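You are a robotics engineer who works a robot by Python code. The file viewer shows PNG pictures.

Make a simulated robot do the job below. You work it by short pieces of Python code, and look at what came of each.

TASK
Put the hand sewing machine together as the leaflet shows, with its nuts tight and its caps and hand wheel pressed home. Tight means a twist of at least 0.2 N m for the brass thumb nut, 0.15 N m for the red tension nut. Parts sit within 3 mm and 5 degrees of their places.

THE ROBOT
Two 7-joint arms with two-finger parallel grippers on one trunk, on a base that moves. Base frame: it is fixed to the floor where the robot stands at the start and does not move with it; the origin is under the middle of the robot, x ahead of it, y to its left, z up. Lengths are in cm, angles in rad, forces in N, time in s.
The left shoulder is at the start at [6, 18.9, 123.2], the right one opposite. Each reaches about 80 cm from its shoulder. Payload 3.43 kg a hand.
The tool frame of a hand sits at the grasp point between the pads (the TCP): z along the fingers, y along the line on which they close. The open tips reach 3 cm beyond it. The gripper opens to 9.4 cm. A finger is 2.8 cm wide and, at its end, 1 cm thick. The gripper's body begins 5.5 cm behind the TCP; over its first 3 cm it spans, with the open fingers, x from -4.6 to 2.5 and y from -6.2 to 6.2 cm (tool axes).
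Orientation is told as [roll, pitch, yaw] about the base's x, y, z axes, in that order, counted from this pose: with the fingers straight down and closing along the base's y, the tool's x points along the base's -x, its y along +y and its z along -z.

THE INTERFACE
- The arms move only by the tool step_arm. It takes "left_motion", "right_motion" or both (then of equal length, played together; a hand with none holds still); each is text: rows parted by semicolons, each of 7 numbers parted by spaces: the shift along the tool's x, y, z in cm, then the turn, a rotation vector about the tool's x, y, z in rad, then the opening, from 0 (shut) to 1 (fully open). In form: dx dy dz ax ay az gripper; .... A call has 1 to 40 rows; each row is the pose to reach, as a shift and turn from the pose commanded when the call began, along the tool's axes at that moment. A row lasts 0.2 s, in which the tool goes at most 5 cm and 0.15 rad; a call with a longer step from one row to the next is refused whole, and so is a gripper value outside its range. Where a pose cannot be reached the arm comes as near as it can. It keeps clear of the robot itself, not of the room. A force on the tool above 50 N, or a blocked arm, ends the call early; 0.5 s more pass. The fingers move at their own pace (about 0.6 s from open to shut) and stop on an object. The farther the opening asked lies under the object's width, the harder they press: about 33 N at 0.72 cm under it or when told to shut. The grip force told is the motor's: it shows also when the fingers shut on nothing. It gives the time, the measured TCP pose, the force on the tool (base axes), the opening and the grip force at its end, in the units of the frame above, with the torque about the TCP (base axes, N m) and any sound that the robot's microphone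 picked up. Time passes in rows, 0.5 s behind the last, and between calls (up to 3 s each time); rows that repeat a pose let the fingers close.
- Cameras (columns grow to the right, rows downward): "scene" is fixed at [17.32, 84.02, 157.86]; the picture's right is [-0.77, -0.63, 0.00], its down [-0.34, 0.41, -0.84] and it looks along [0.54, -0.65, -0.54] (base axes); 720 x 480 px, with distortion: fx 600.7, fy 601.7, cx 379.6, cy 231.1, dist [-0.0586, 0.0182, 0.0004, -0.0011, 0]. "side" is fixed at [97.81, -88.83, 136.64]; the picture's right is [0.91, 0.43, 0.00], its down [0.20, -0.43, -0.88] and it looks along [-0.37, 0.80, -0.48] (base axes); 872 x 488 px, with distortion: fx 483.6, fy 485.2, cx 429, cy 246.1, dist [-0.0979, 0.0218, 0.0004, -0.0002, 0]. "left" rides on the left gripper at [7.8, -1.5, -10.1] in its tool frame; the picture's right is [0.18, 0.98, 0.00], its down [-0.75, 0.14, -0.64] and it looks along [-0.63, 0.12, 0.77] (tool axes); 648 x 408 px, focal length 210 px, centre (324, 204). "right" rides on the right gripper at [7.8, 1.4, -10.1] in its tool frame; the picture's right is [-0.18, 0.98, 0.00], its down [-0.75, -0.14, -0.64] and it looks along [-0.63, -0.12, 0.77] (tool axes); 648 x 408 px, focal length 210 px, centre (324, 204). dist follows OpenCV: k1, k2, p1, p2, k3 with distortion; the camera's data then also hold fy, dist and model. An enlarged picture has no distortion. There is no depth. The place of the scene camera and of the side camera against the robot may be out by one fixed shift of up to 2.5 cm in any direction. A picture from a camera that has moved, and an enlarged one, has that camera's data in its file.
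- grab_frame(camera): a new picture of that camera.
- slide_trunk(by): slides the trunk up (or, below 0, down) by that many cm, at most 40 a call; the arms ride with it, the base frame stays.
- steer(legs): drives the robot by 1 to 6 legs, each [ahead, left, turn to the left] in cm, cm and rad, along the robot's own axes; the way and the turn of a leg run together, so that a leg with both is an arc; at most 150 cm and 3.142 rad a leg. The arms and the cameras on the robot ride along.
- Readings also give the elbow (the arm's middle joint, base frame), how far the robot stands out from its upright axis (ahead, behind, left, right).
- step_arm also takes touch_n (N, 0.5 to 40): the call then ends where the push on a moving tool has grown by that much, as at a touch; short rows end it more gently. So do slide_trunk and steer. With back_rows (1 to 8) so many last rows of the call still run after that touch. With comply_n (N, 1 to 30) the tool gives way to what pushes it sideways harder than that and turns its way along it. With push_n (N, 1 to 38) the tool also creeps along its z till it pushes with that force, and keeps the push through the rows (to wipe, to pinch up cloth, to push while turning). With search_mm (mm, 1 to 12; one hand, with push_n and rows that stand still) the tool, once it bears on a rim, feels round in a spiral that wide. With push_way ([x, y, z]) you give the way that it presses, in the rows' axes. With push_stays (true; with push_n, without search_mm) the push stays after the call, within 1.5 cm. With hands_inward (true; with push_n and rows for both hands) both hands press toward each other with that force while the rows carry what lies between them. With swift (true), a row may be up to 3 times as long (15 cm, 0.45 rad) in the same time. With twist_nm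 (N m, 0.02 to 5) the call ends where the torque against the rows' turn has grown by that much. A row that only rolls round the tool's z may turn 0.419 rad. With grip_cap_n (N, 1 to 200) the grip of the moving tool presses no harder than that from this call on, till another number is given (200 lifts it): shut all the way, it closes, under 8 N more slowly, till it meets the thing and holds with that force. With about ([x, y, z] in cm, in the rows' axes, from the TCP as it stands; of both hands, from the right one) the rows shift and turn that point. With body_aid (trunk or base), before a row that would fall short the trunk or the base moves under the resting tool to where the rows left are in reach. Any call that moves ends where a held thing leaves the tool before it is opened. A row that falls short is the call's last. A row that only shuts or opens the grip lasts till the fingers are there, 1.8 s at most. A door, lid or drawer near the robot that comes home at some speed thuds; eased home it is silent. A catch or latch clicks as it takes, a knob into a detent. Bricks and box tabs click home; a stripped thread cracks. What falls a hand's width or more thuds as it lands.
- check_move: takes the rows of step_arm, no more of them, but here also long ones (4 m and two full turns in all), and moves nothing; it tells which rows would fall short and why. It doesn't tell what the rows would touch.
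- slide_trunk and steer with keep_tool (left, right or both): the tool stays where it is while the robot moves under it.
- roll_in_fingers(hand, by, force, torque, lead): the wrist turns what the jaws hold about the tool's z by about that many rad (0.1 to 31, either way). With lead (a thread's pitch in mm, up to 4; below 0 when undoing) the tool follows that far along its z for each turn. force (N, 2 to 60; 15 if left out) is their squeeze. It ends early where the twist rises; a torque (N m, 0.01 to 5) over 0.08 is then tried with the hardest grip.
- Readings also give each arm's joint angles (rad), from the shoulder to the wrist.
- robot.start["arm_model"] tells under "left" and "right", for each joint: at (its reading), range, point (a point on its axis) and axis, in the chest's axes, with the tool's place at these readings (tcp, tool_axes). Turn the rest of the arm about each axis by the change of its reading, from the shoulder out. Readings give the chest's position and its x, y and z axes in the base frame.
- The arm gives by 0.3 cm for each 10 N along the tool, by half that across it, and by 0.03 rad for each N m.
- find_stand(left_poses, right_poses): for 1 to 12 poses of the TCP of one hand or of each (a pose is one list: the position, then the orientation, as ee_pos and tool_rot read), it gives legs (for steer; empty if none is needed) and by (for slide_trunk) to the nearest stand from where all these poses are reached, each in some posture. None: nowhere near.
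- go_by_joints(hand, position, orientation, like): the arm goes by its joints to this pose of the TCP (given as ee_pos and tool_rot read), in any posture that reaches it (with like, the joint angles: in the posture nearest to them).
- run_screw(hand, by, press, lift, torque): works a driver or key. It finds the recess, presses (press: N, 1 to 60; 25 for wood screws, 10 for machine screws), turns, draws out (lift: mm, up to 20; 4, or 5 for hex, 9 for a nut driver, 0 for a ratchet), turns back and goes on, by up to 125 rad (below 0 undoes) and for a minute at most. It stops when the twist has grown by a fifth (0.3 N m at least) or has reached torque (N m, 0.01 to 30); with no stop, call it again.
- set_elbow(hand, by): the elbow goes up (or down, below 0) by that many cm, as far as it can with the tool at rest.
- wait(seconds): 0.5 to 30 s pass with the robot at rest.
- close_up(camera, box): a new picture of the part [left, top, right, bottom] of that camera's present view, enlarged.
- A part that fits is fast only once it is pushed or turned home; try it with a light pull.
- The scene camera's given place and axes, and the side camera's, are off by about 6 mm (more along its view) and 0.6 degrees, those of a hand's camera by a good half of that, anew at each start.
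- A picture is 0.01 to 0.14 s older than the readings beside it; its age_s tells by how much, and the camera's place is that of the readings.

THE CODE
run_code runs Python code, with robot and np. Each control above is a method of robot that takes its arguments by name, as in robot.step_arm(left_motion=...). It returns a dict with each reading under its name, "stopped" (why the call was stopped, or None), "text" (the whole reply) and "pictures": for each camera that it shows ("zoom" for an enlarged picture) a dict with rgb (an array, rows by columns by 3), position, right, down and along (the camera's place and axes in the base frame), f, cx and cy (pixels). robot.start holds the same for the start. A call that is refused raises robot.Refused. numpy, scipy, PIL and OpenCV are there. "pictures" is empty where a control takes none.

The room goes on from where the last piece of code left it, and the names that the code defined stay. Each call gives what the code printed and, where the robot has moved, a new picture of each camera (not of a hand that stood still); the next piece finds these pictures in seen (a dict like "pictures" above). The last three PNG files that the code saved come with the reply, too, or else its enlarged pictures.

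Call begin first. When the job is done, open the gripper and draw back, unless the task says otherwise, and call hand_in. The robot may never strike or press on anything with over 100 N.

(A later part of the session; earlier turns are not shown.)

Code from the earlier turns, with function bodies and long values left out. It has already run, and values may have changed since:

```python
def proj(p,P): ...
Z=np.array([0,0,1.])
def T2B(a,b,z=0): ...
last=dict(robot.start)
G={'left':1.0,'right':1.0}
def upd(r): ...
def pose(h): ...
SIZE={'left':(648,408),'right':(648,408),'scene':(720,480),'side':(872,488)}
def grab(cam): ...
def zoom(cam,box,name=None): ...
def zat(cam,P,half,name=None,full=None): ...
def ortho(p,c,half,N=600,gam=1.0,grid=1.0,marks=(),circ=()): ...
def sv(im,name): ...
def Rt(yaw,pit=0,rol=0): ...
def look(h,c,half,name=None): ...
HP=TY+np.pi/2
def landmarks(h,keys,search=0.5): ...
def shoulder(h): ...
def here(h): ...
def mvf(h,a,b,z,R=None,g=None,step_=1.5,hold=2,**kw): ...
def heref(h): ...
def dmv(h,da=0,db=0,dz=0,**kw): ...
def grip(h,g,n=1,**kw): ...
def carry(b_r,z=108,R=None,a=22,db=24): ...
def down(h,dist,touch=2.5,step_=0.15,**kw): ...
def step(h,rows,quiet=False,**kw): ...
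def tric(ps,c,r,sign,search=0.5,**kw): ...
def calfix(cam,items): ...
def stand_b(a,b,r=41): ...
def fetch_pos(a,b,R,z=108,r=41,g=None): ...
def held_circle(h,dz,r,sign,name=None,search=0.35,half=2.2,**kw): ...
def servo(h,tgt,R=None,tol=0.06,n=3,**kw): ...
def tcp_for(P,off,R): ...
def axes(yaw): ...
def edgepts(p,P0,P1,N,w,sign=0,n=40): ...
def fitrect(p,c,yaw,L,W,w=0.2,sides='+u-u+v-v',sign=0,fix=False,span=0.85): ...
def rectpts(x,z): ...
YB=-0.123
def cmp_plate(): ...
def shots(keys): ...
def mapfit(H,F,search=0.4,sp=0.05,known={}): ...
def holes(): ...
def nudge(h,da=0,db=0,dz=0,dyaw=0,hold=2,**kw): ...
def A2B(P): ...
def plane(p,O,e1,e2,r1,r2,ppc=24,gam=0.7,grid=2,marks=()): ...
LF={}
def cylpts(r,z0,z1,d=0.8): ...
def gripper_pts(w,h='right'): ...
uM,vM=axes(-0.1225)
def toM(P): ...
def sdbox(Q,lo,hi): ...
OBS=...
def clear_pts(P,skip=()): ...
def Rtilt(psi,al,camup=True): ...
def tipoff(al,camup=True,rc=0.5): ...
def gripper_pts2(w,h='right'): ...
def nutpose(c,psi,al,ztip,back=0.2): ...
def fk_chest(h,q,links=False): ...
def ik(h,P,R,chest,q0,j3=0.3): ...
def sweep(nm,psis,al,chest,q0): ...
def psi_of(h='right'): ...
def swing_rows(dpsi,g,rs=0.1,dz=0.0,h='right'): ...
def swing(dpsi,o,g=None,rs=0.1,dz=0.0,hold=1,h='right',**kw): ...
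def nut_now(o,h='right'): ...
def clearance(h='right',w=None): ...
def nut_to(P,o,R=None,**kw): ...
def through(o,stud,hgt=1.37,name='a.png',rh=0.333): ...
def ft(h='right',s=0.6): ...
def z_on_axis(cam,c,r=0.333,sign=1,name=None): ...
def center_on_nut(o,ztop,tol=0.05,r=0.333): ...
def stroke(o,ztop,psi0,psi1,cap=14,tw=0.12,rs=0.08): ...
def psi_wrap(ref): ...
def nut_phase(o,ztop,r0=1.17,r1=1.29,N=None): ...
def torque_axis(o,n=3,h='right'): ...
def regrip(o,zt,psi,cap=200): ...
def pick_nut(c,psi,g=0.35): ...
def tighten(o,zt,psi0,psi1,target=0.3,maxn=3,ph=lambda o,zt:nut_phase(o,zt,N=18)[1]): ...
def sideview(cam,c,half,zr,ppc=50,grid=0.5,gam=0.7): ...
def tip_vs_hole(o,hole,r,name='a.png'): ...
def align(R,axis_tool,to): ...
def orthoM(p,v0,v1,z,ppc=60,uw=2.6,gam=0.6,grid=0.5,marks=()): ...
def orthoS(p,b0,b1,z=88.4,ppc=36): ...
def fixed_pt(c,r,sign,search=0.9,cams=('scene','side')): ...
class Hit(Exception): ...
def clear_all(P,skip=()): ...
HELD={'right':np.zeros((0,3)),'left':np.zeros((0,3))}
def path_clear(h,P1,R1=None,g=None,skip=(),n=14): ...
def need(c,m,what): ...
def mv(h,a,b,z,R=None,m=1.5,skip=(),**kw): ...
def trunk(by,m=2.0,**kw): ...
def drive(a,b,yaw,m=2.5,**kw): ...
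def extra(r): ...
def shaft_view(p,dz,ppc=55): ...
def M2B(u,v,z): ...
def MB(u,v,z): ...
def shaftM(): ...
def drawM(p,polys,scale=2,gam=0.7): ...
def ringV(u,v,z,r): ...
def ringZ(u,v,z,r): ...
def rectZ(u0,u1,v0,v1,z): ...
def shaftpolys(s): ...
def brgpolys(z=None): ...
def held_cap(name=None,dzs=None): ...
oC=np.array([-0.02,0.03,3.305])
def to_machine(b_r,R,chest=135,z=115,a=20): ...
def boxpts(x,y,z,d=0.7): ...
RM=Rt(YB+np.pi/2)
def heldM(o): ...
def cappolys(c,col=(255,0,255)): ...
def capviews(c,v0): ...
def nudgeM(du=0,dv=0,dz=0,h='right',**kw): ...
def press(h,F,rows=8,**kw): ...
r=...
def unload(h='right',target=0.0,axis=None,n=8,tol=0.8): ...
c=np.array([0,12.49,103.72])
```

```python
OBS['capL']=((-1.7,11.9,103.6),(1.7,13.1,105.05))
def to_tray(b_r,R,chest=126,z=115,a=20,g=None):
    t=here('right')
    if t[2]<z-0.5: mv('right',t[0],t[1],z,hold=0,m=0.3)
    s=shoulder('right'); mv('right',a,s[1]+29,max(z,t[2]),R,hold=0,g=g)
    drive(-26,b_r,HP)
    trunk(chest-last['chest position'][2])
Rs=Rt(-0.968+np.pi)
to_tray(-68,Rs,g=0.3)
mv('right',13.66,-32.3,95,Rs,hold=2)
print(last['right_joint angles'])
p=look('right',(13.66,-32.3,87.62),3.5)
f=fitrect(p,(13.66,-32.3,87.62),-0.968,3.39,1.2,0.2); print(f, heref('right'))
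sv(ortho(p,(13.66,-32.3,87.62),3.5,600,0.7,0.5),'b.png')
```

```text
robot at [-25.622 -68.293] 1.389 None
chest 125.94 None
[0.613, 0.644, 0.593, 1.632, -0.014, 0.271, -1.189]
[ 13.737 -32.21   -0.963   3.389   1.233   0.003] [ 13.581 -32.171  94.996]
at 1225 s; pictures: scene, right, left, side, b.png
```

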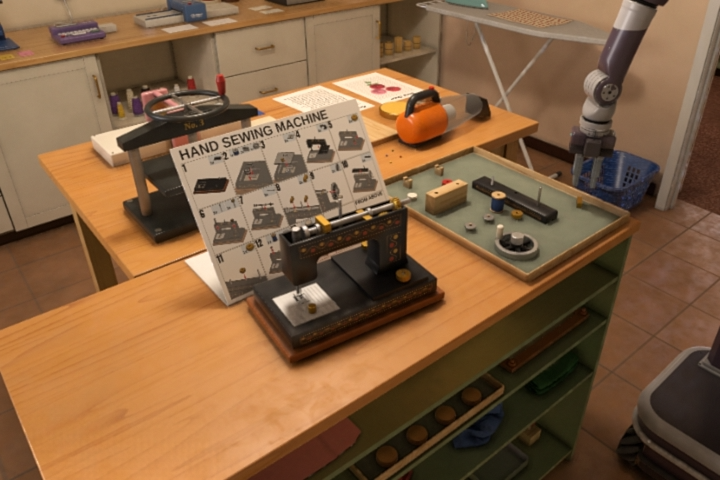

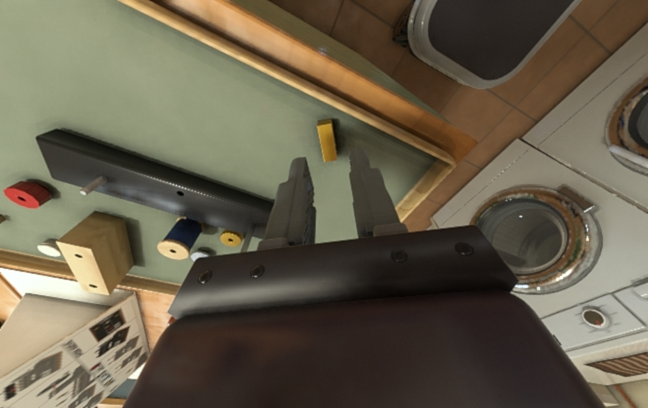

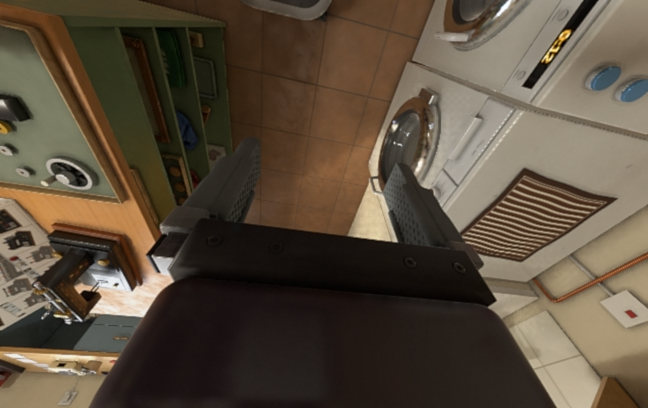

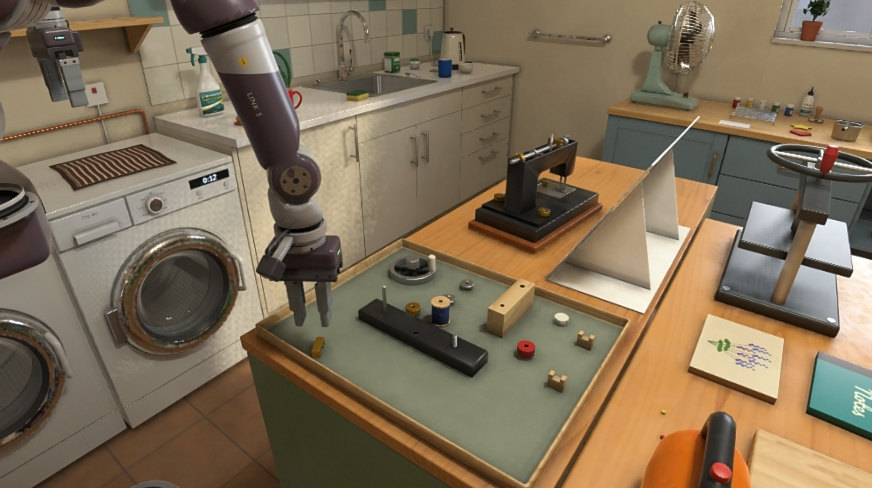

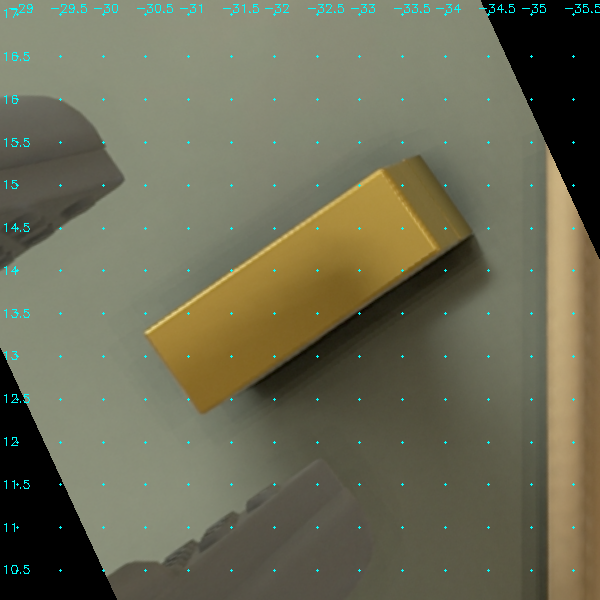

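```python
dmv('right',dz=5); trunk(-6)
Rs=Rt(-0.965+np.pi)
dirL=np.array([np.cos(-0.965),np.sin(-0.965)])
cc=np.array([13.70,-32.25])-0.45*dirL
tg=tcp_for((cc[0],cc[1],86.35),(0,0.05,3.35),Rs)
mv('right',tg[0],tg[1],92.5,Rs,g=2.1/9.4,m=0.5)
servo('right',(tg[0],tg[1],92.0),Rs)
print(path_clear('right',T2B(*tg),skip=('table',)), last['right_joint angles'])
r=down('right',heref('right')[2]-tg[2],touch=3,step_=0.2)
if not r['stopped']:
    grip('right',0,n=2,grip_cap_n=12)
    z0=heref('right')[2]
    dmv('right',dz=0.8,step_=0.4)
    mv('right',17.3,-28.3,z0+0.8,m=0.3,step_=1.5,touch_n=4)
    r=down('right',1.2,touch=2.5,step_=0.08)
    grip('right',2.2/9.4,n=2)
    dmv('right',dz=5,step_=1.5)
    Re=Rt(-0.965+np.pi/2)
    t=here('right'); c0=t[:2]+0.45*dirL
    mv('right',c0[0],c0[1],95.5,Re,g=0.5,hold=2,m=0.8)
    p=look('right',(c0[0],c0[1],87.65),3.5)
    f=fitrect(p,(c0[0],c0[1],87.65),-0.965,3.39,1.2,0.25); print(f, heref('right'))
    sv(ortho(p,(c0[0],c0[1],87.65),3.5,600,0.7,0.5,marks=[f]),'b.png')
```

```text
chest 120.03 None
servo [ 13.528 -31.83   92.006] err [0.043 0.021 0.006]
(np.float64(0.6556651700194962), 'wallR') [0.607, 0.569, 0.56, 1.677, -0.01, 0.332, -1.187]
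at [ 13.49  -31.894  89.746] F [1.1, -0.3, -0.5] free
right pos [57.72, -44.15, 89.69] rpy [0.0, 0.002, 1.978] F [0.2, -1.0, -0.1] M [0.03, -0.01, -0.01] w 1.18 gf 12.0 stop: None
  stop: stopped in row 14 (right hand): the force on the tool changed by as much as was asked; the
at [ 17.477 -28.354  89.701] F [0.8, -0.3, 1.2] touched
right pos [62.31, -41.41, 89.59] rpy [-0.001, 0.003, 1.979] F [-1.2, -0.3, -0.3] M [0.02, 0.0, -0.01] w 2.19 gf 0.1 stop: None
[ 17.73  -28.69   -0.958   3.328   1.138   0.   ] [ 17.71  -28.671  95.442]
at 1246 s; pictures: scene, right, left, side, b.png
```

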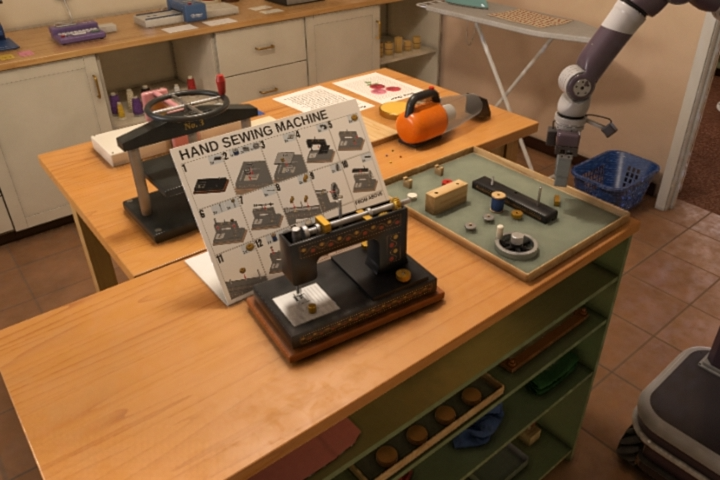

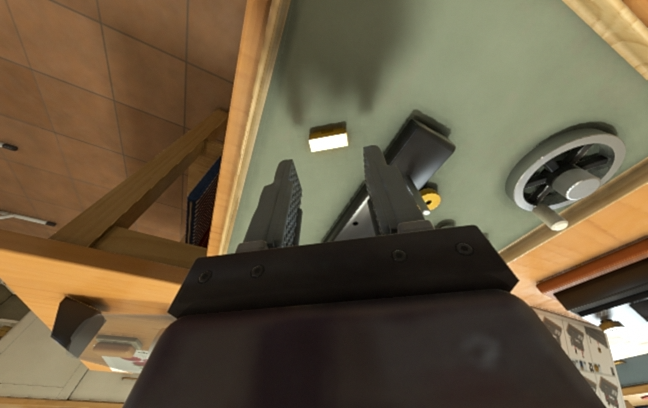

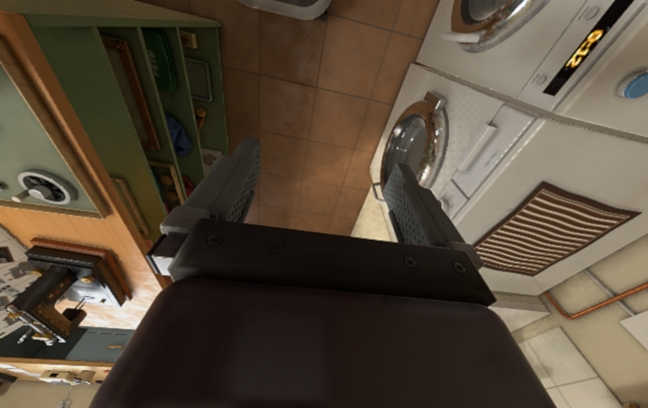

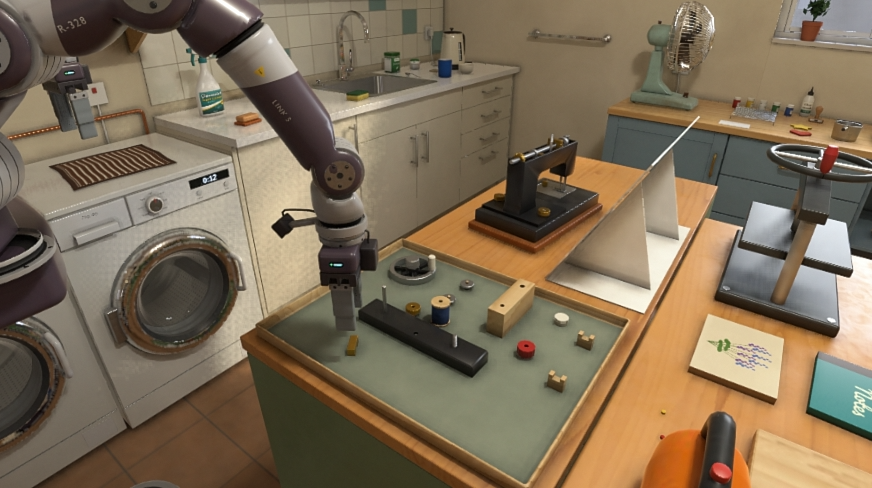

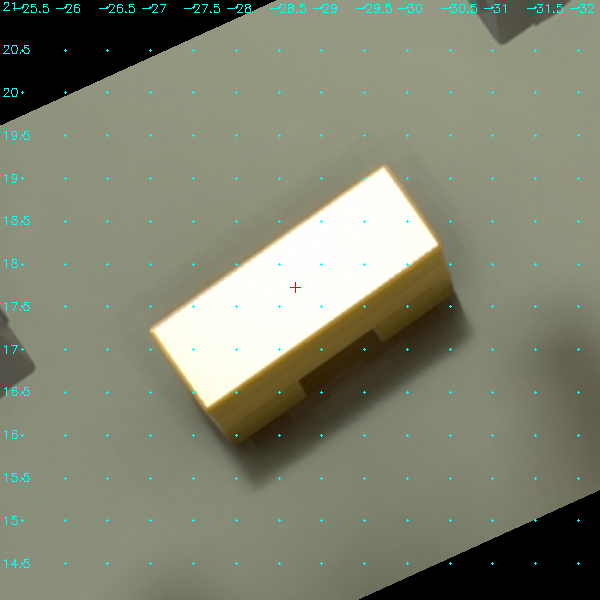

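```python
Re=Rt(-0.96+np.pi/2)
tg=tcp_for((17.73,-28.69,86.35),(0,0.05,3.3),Re)
mv('right',tg[0],tg[1],91.5,Re,g=0.5,m=0.6)
servo('right',(tg[0],tg[1],91.3),Re)
r=down('right',heref('right')[2]-tg[2],touch=3,step_=0.2)
assert not r['stopped']
r=grip('right',0,n=2,grip_cap_n=12)
r=grip('right',0,n=2,grip_cap_n=200)
zg=heref('right')[2]; print(zg)
dmv('right',dz=5,step_=1.0,hold=2)
o,dyC=held_cap()
oC=np.array([o[0],0.03,zg-86.35]); print(oC,dyC)
HELD['right']=boxpts((-0.6,0.6),(-1.7,1.7),(2,3.3))
to_machine(-11,RM)
tg=tcp_for(M2B(0,4.46,108.5),oC,RM)
mv('right',*tg,RM,hold=1,m=0.8)
tg=tcp_for(M2B(0,4.46,105.4),oC,RM)
mv('right',*tg,RM,hold=2,m=0.2,step_=1.0,touch_n=3)
servo('right',tg,RM)
c=heldM(oC); print(c)
capviews(c,4.44)
```

```text
servo [ 17.793 -28.855  91.245] err [ 0.034 -0.124 -0.055]
at [ 17.906 -29.077  89.655] F [-0.8, -0.1, 0.3] free
right pos [62.61, -42.29, 89.56] rpy [0.002, 0.0, 0.414] F [0.3, 0.3, 0.4] M [-0.01, 0.02, -0.01] w 3.36 gf 9.6 stop: None
right pos [62.58, -42.31, 89.61] rpy [0.002, 0.0, 0.414] F [0.1, 0.0, -0.5] M [-0.01, -0.02, 0.01] w 3.33 gf 32.8 stop: None
89.64781803289253
fit [ 17.861 -28.782  -0.954   3.39    1.122   0.   ] yaw of hand -0.9577963267948966 off [-0.123  0.001  2.028]
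[-0.123  0.03   3.298] 0.004141777938986402
chest 134.67 None
robot at [-26.001 -11.68 ] 1.369 None
servo [ 19.621  28.66  108.685] err [ 0.011  0.032 -0.013]
[ -0.012   4.494 105.388]
at 1268 s; pictures: scene, right, left, side, a.png, b.png, c.png
```

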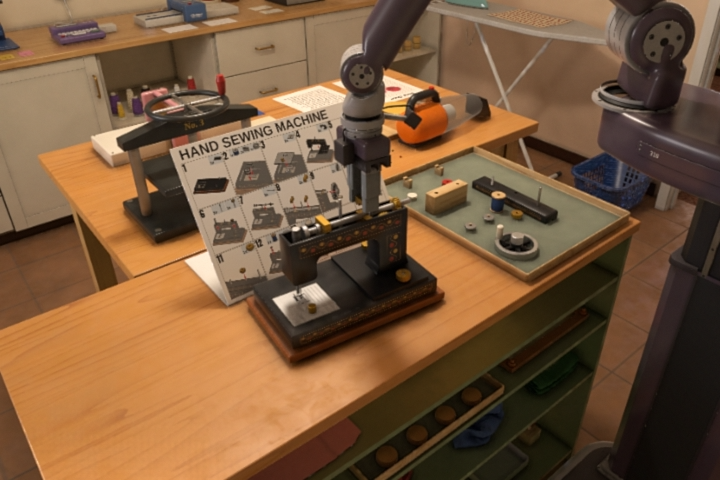

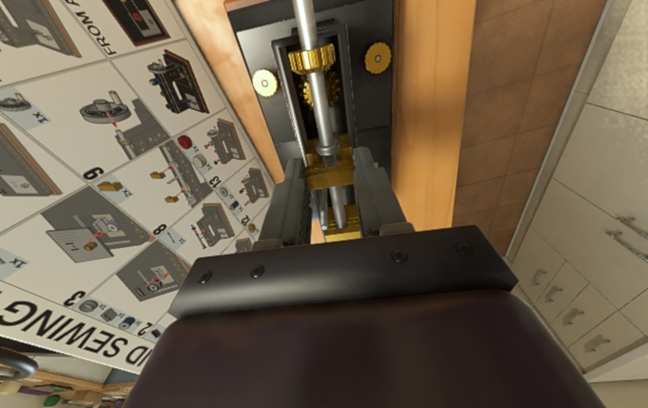

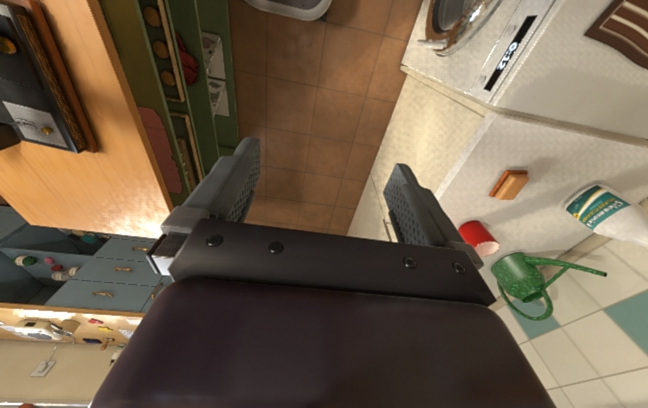

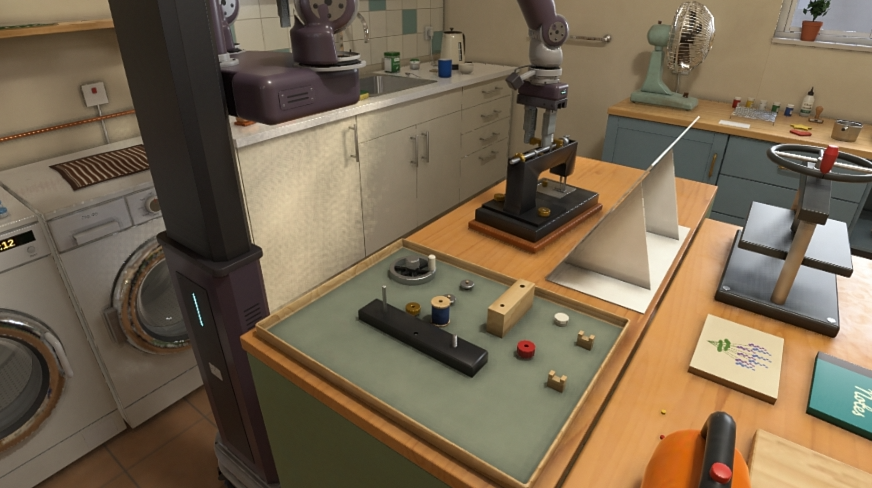

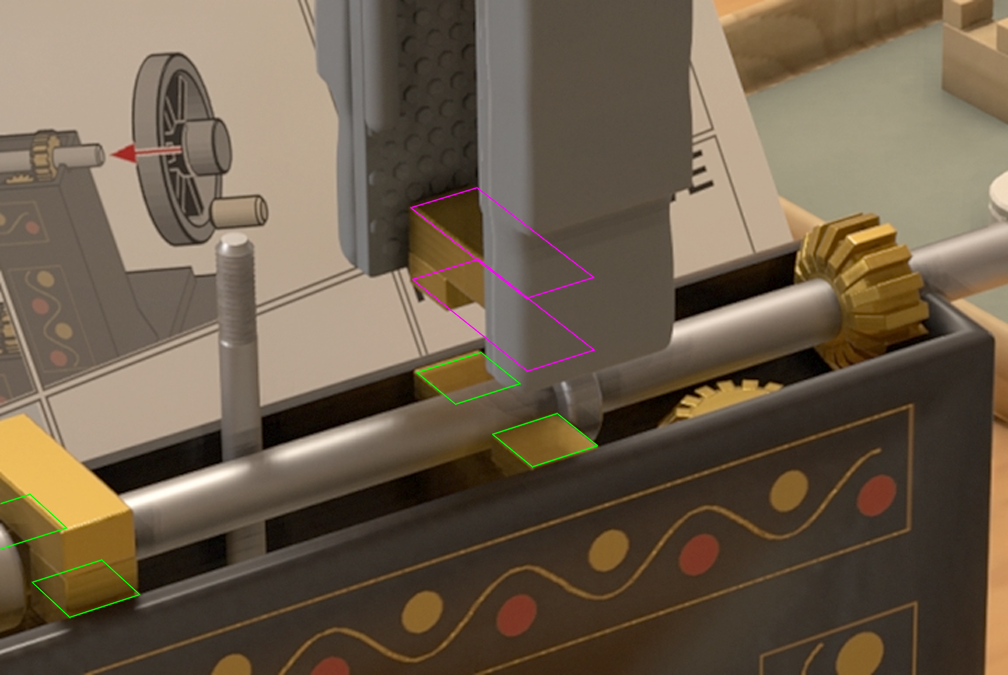

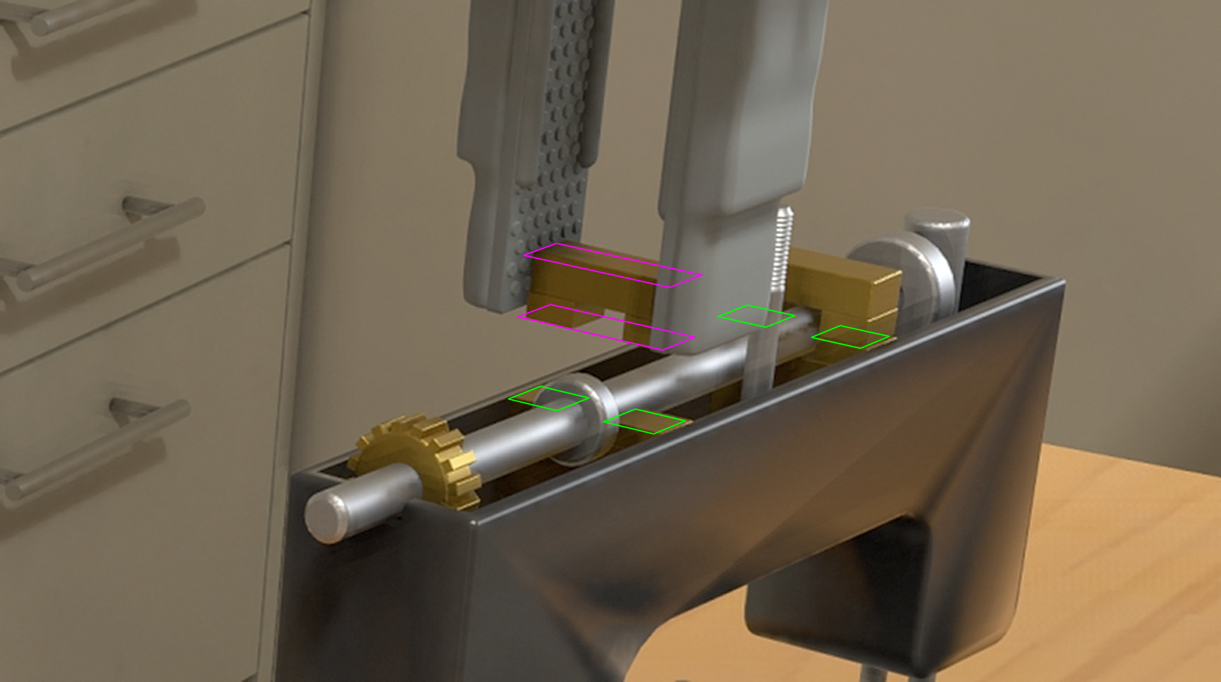

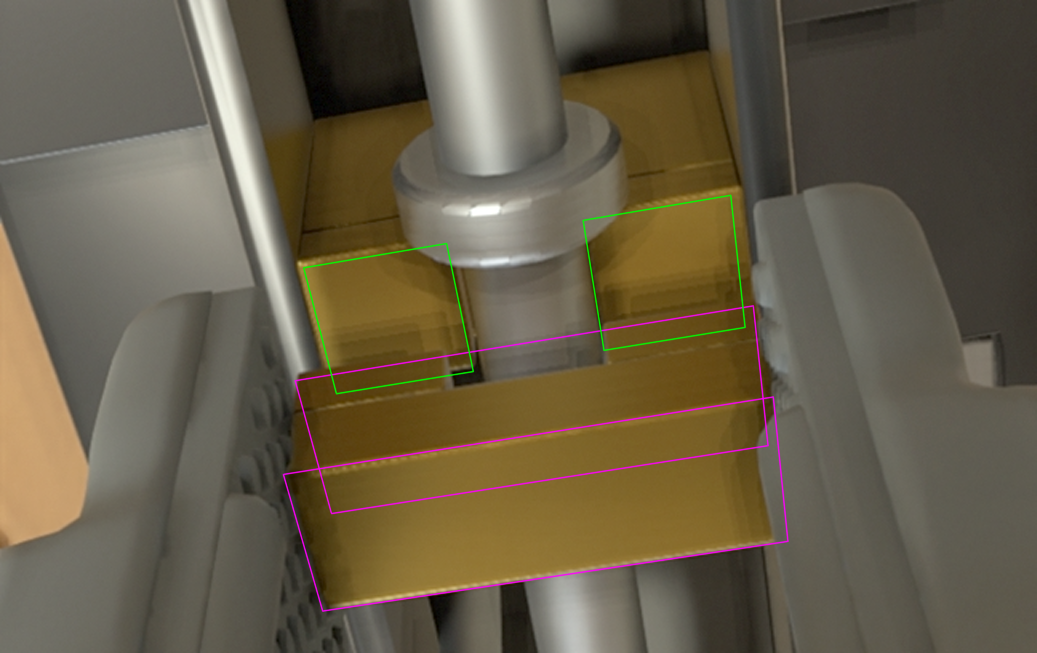

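```python
r=down('right',2.0,touch=3,step_=0.07)
c=heldM(oC); print(c, ft())
capviews(c,4.44)
```

```text
stop: stopped in row 27 (right hand): the force on the tool changed by as much as was asked; the
at [ 19.703  28.712 107.06 ] F [-0.1, 0.1, 0.1] touched
[  0.062   4.555 103.763] (array([0.372, 0.687, 1.3  ]), array([ 0.026, -0.025, -0.01 ]))
at 1274 s; pictures: scene, right, side, a.png, b.png, c.png
```

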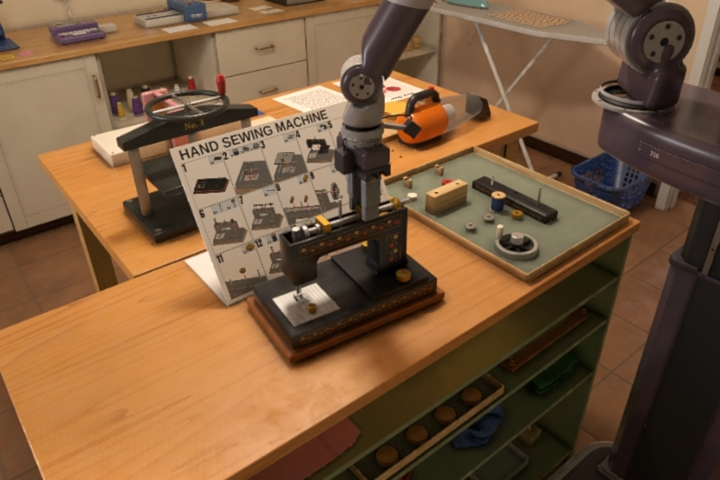

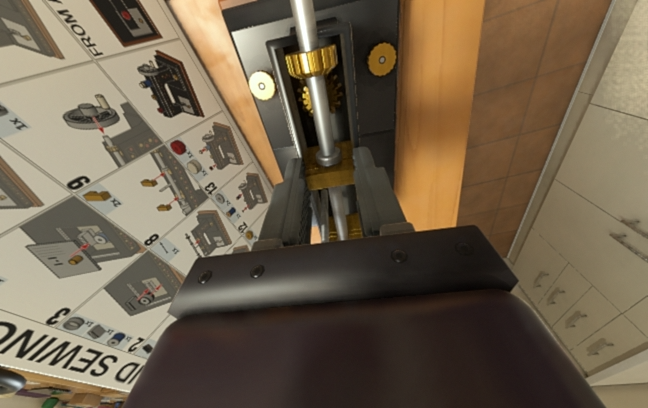

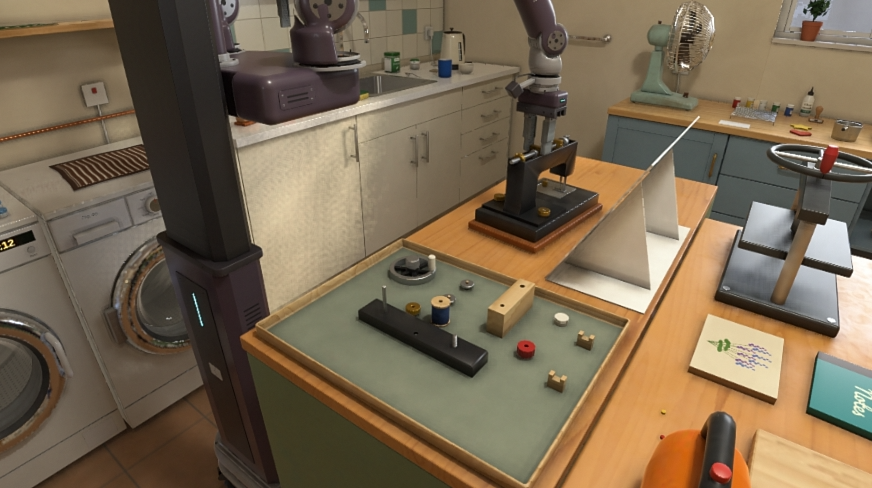

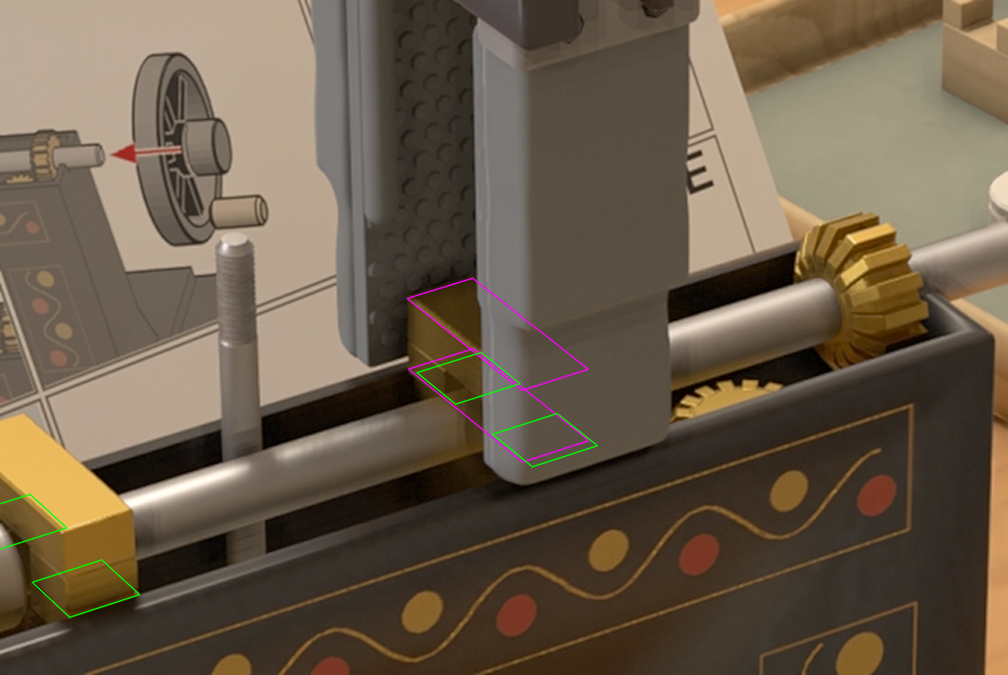

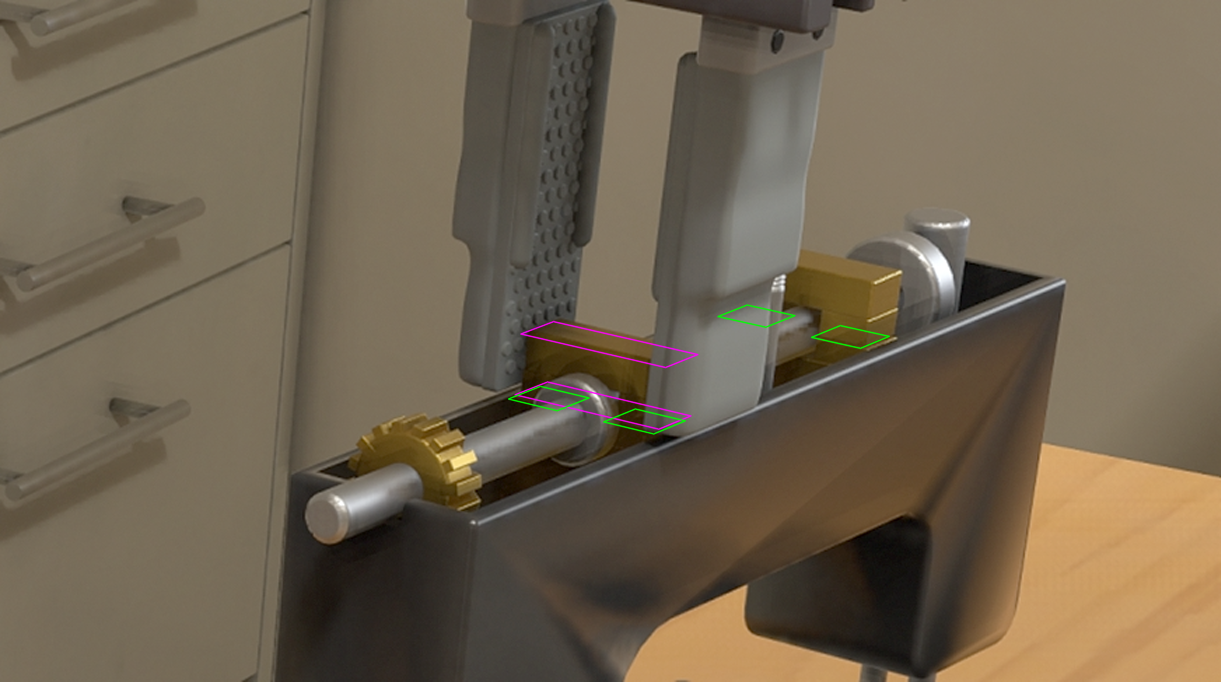

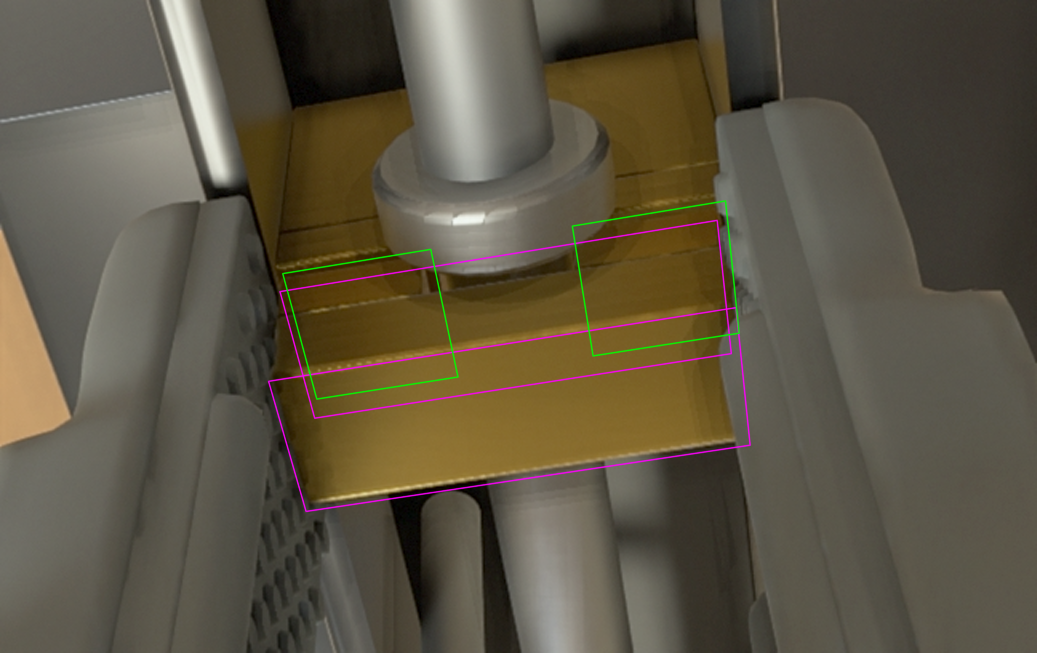

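```python
def stepM(du=0,dv=0,dz=0,h='right',n=2,hold=1,**kw):
    d=pose(h)[1].T@(du*uM+dv*vM+dz*Z)
    return step(h,[list(d*min(k,n)/n)+[0,0,0,G[h]] for k in range(1,n+1+hold)],quiet=True,**kw)
stepM(-0.04,-0.1,0.08)
print(heldM(oC),ft()[0])
down('right',0.4,touch=3,step_=0.05)
for F in (8,16,22):
    r=press('right',F); print(heldM(oC))
unload(target=-2.5,tol=1.2)
print(heldM(oC))
unload(target=0,n=2,tol=1.2)
grip('right',0.48,n=2)
HELD['right']=np.zeros((0,3))
dmv('right',dz=7,step_=1.5,touch_n=4)
OBS['capR']=((-1.7,3.85,103.6),(1.7,5.05,105.05))
c=np.array([0,4.44,103.74])
capviews(c,4.44)
```

```text
[ -0.049   4.522 103.858] [-0.157  0.274 -1.5  ]
  stop: stopped in row 5 (right hand): the force on the tool changed by as much as was asked; the 
at [ 19.582  28.695 107.046] F [-0.1, 0.8, 1.8] touched
  >> heard: snap
press 8 at [ 19.602  28.67  106.996] F [-1.5, -1.2, 9.0] w 3.31
[ -0.016   4.507 103.698]
press 16 at [ 19.603  28.665 106.991] F [-1.3, -1.9, 15.3] w 3.31
[ -0.014   4.503 103.693]
press 22 at [ 19.598  28.664 106.991] F [-1.9, -1.9, 22.7] w 3.31
[ -0.019   4.501 103.693]
  f 21.9 z 106.96
  f 9.9 z 106.96
  f 3.0 z 106.96
  f 1.2 z 106.96
  f -1.8 z 106.96
[ -0.032   4.509 103.698]
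  f -1.7 z 106.96
  f -2.0 z 106.96
right pos [75.74, 13.97, 107.09] rpy [0.003, -0.001, 1.245] F [-1.5, 0.3, 1.1] M [-0.02, -0.04, -0.01] w 4.54 gf 0.1 stop: None
at 1294 s; pictures: scene, right, side, a.png, b.png, c.png
```

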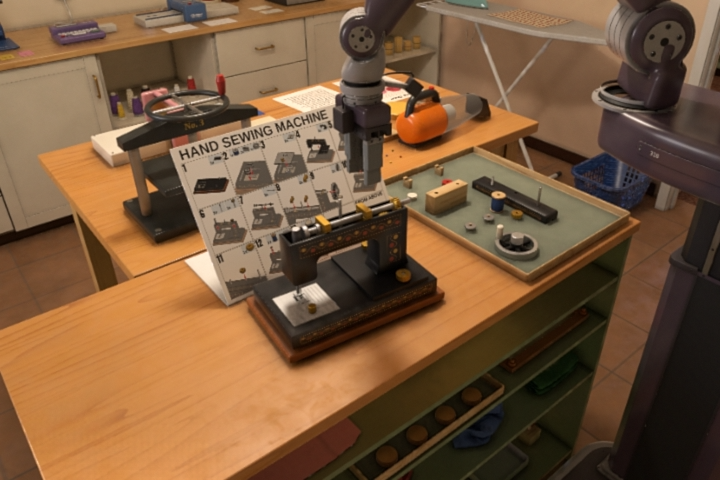

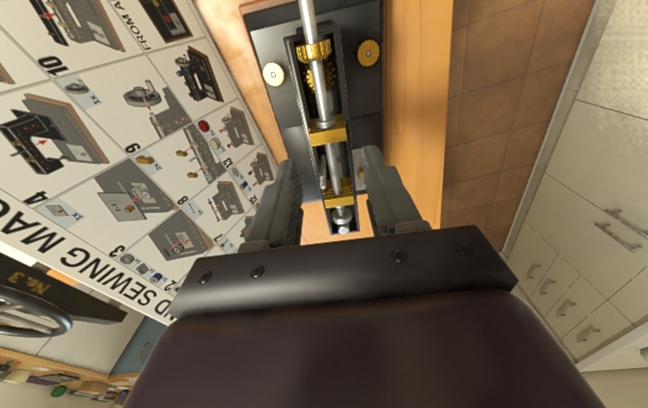

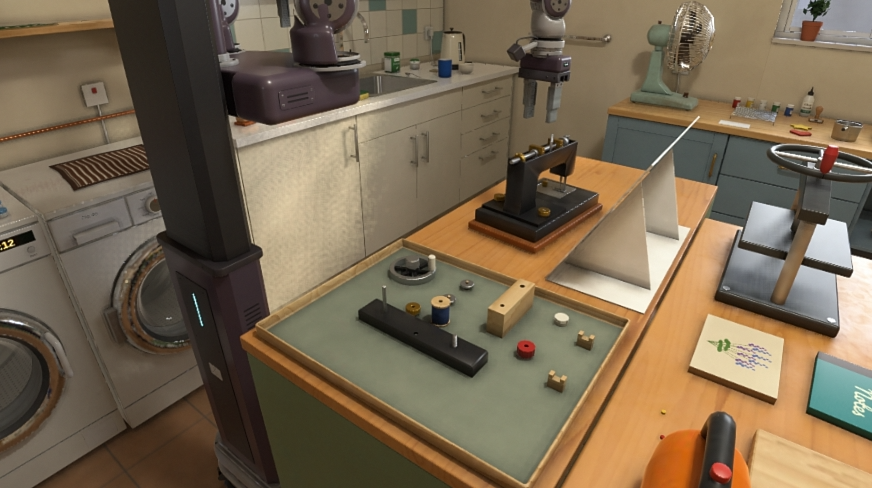

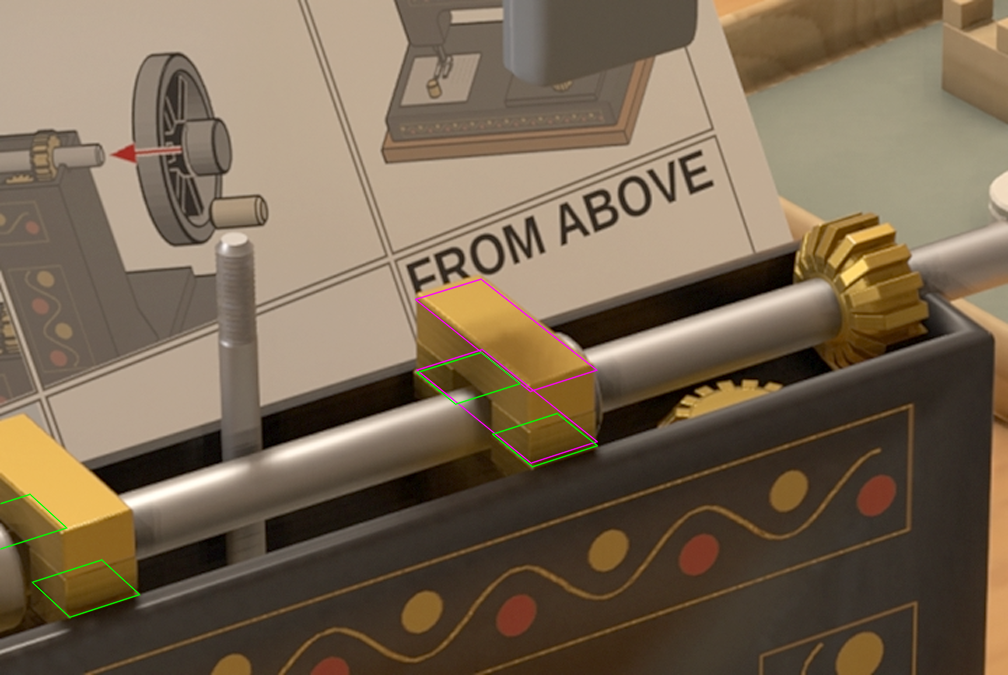

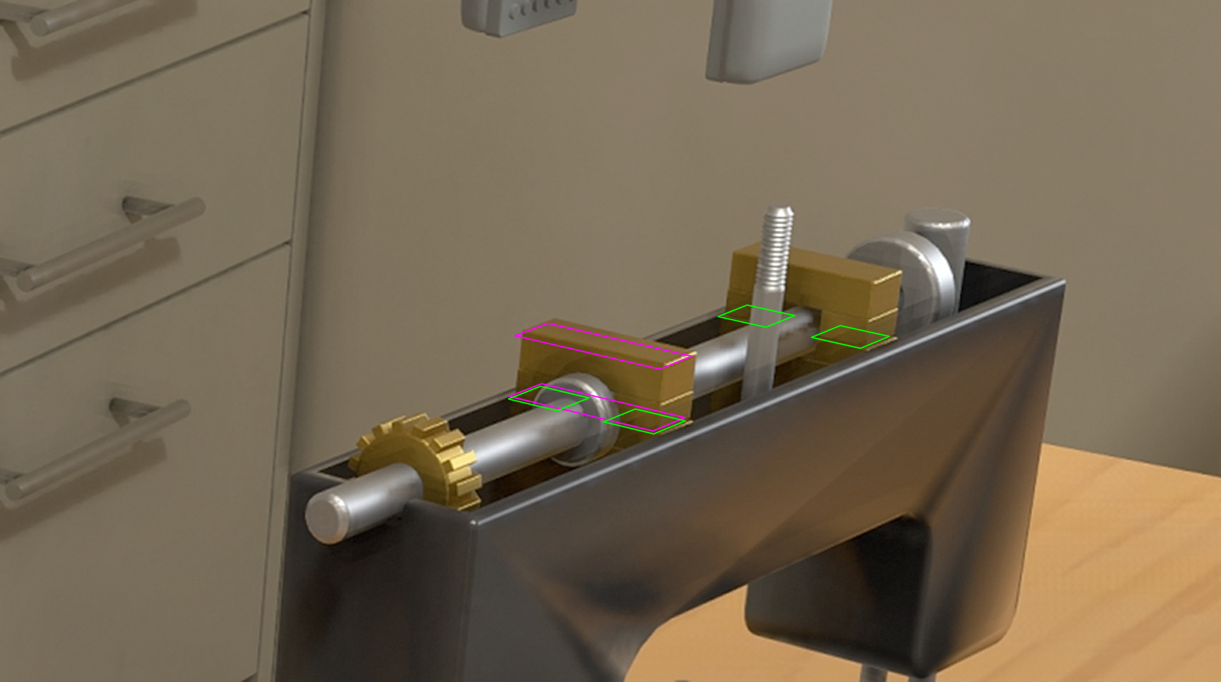

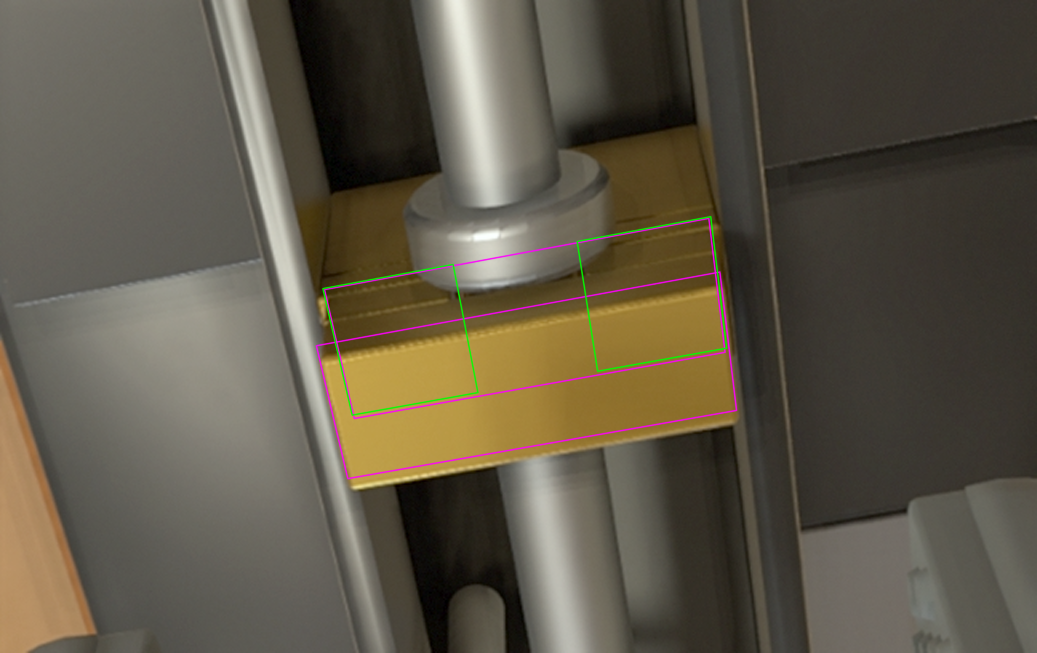

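```python
o=T2B(*LF['BR2']); e1=T2B(*LF['BL'])-o; e2=T2B(*LF['TR'])-o; L1=np.linalg.norm(e1); e1/=L1; e2-=e1*(e2@e1); L2=np.linalg.norm(e2); e2/=L2
print(L1,L2,LF)
def leafview(s0,s1,t0,t1,ppc=70,cam='right'):
    "s from right edge to the left, t upward"
    c=o+e1*(s0+s1)/2+e2*(t0+t1)/2
    f=grab(cam); pts=np.array([o+e1*s+e2*t for s in (s0,s1) for t in (t0,t1)]); uv=proj(f,pts); W,H=SIZE[cam]
    lo=np.clip(uv.min(0),0,[W,H]); hi=np.clip(uv.max(0),0,[W,H]); cc=(lo+hi)/2; s=min(1,max((hi[0]-lo[0])/W,(hi[1]-lo[1])/H,1/6)); w,h=W*s,H*s
    l=np.clip(cc[0]-w/2,0,W-w); t=np.clip(cc[1]-h/2,0,H-h); p=zoom(cam,[l,t,l+w,t+h])
    return plane(p,o,-e1,-e2,(-s1,-s0),(-t1,-t0),ppc,0.9,100)
mv('right',19,24,115,Rt(YB+np.pi/2),hold=2)
sv(leafview(0,18,0,19,55),'a.png')
```

```text
41.22124346461563 30.391592069388224 {'TL': array([ 48.115,  50.592, 112.206]), 'TR': array([ 48.108,   7.786, 111.815]), 'BR': array([33.136,  8.634, 85.522]), 'BL': array([33.688, 50.188, 85.9  ]), 'BR2': array([32.264,  8.991, 85.9  ])}
at 1295 s; pictures: scene, right, side, a.png
```

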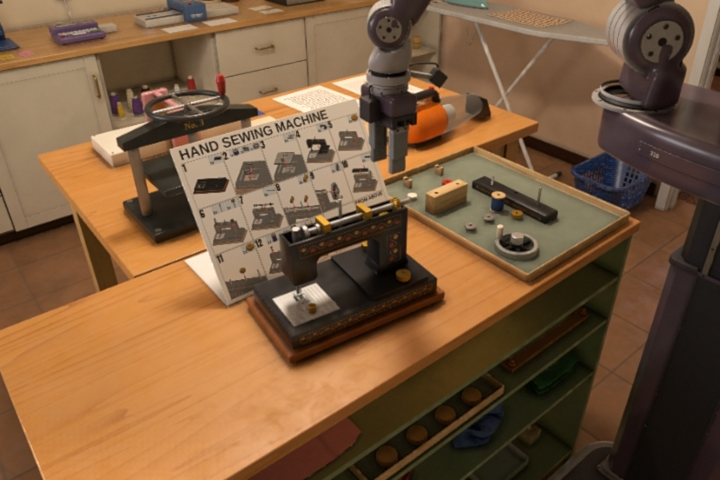

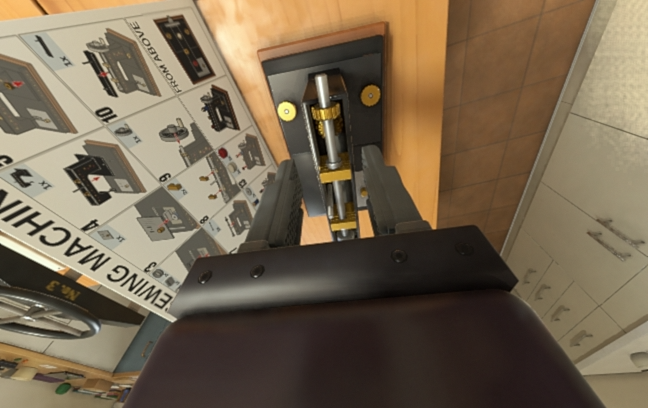

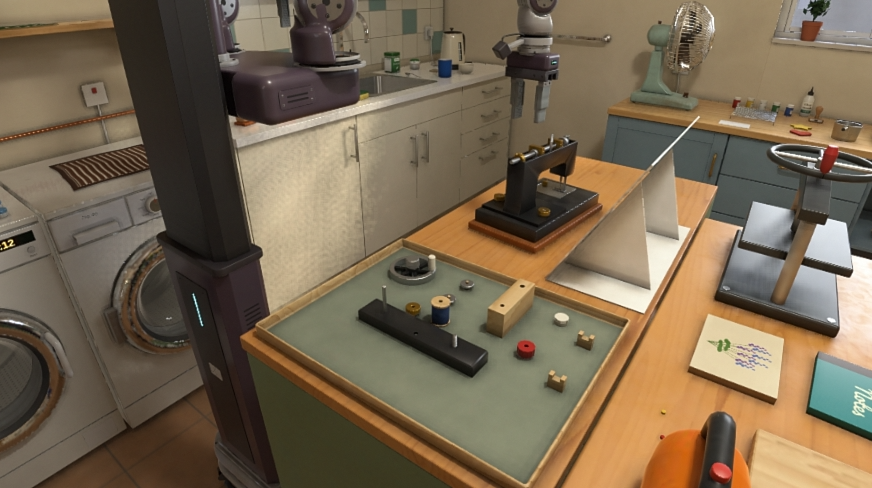

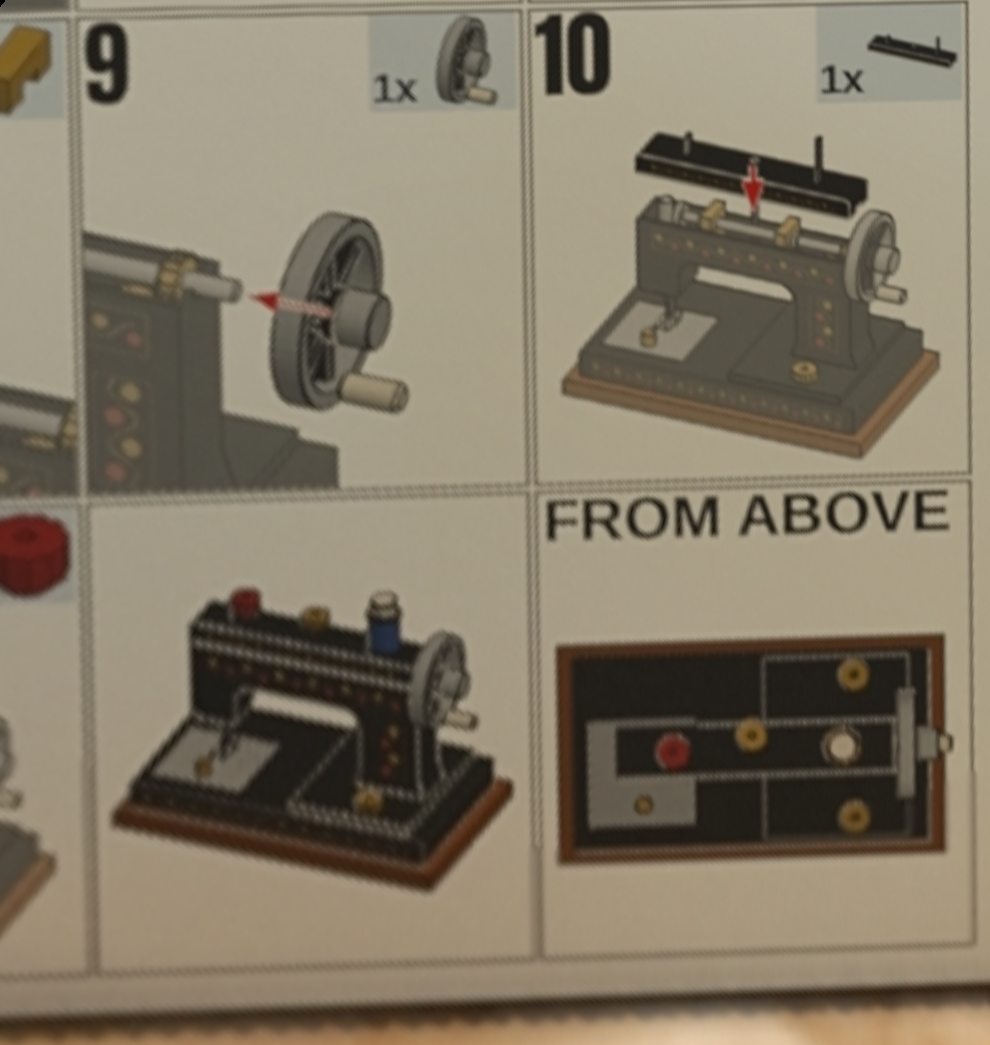

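```python
Rw=Rt(0.345)
to_tray(-46,Rw,chest=123,g=0.55)
mv('right',14,-4.5,99,Rw,hold=2)
pw1=look('right',(11.4,-5.45,88.5),5.5,'a.png')
sv(ortho(pw1,(11.4,-5.45,89.64),5.5,700,0.7,1),'b.png')
pw2=zat('side',T2B(11.4,-5.45,88),5,'c.png')
print(last['right_joint angles'])
```

```text
robot at [-25.976 -45.697] 1.372 None
chest 122.99 None
[0.536, 0.588, 0.471, 1.548, -0.005, 0.534, 0.695]
at 1304 s; pictures: scene, right, left, side, a.png, b.png, c.png
```

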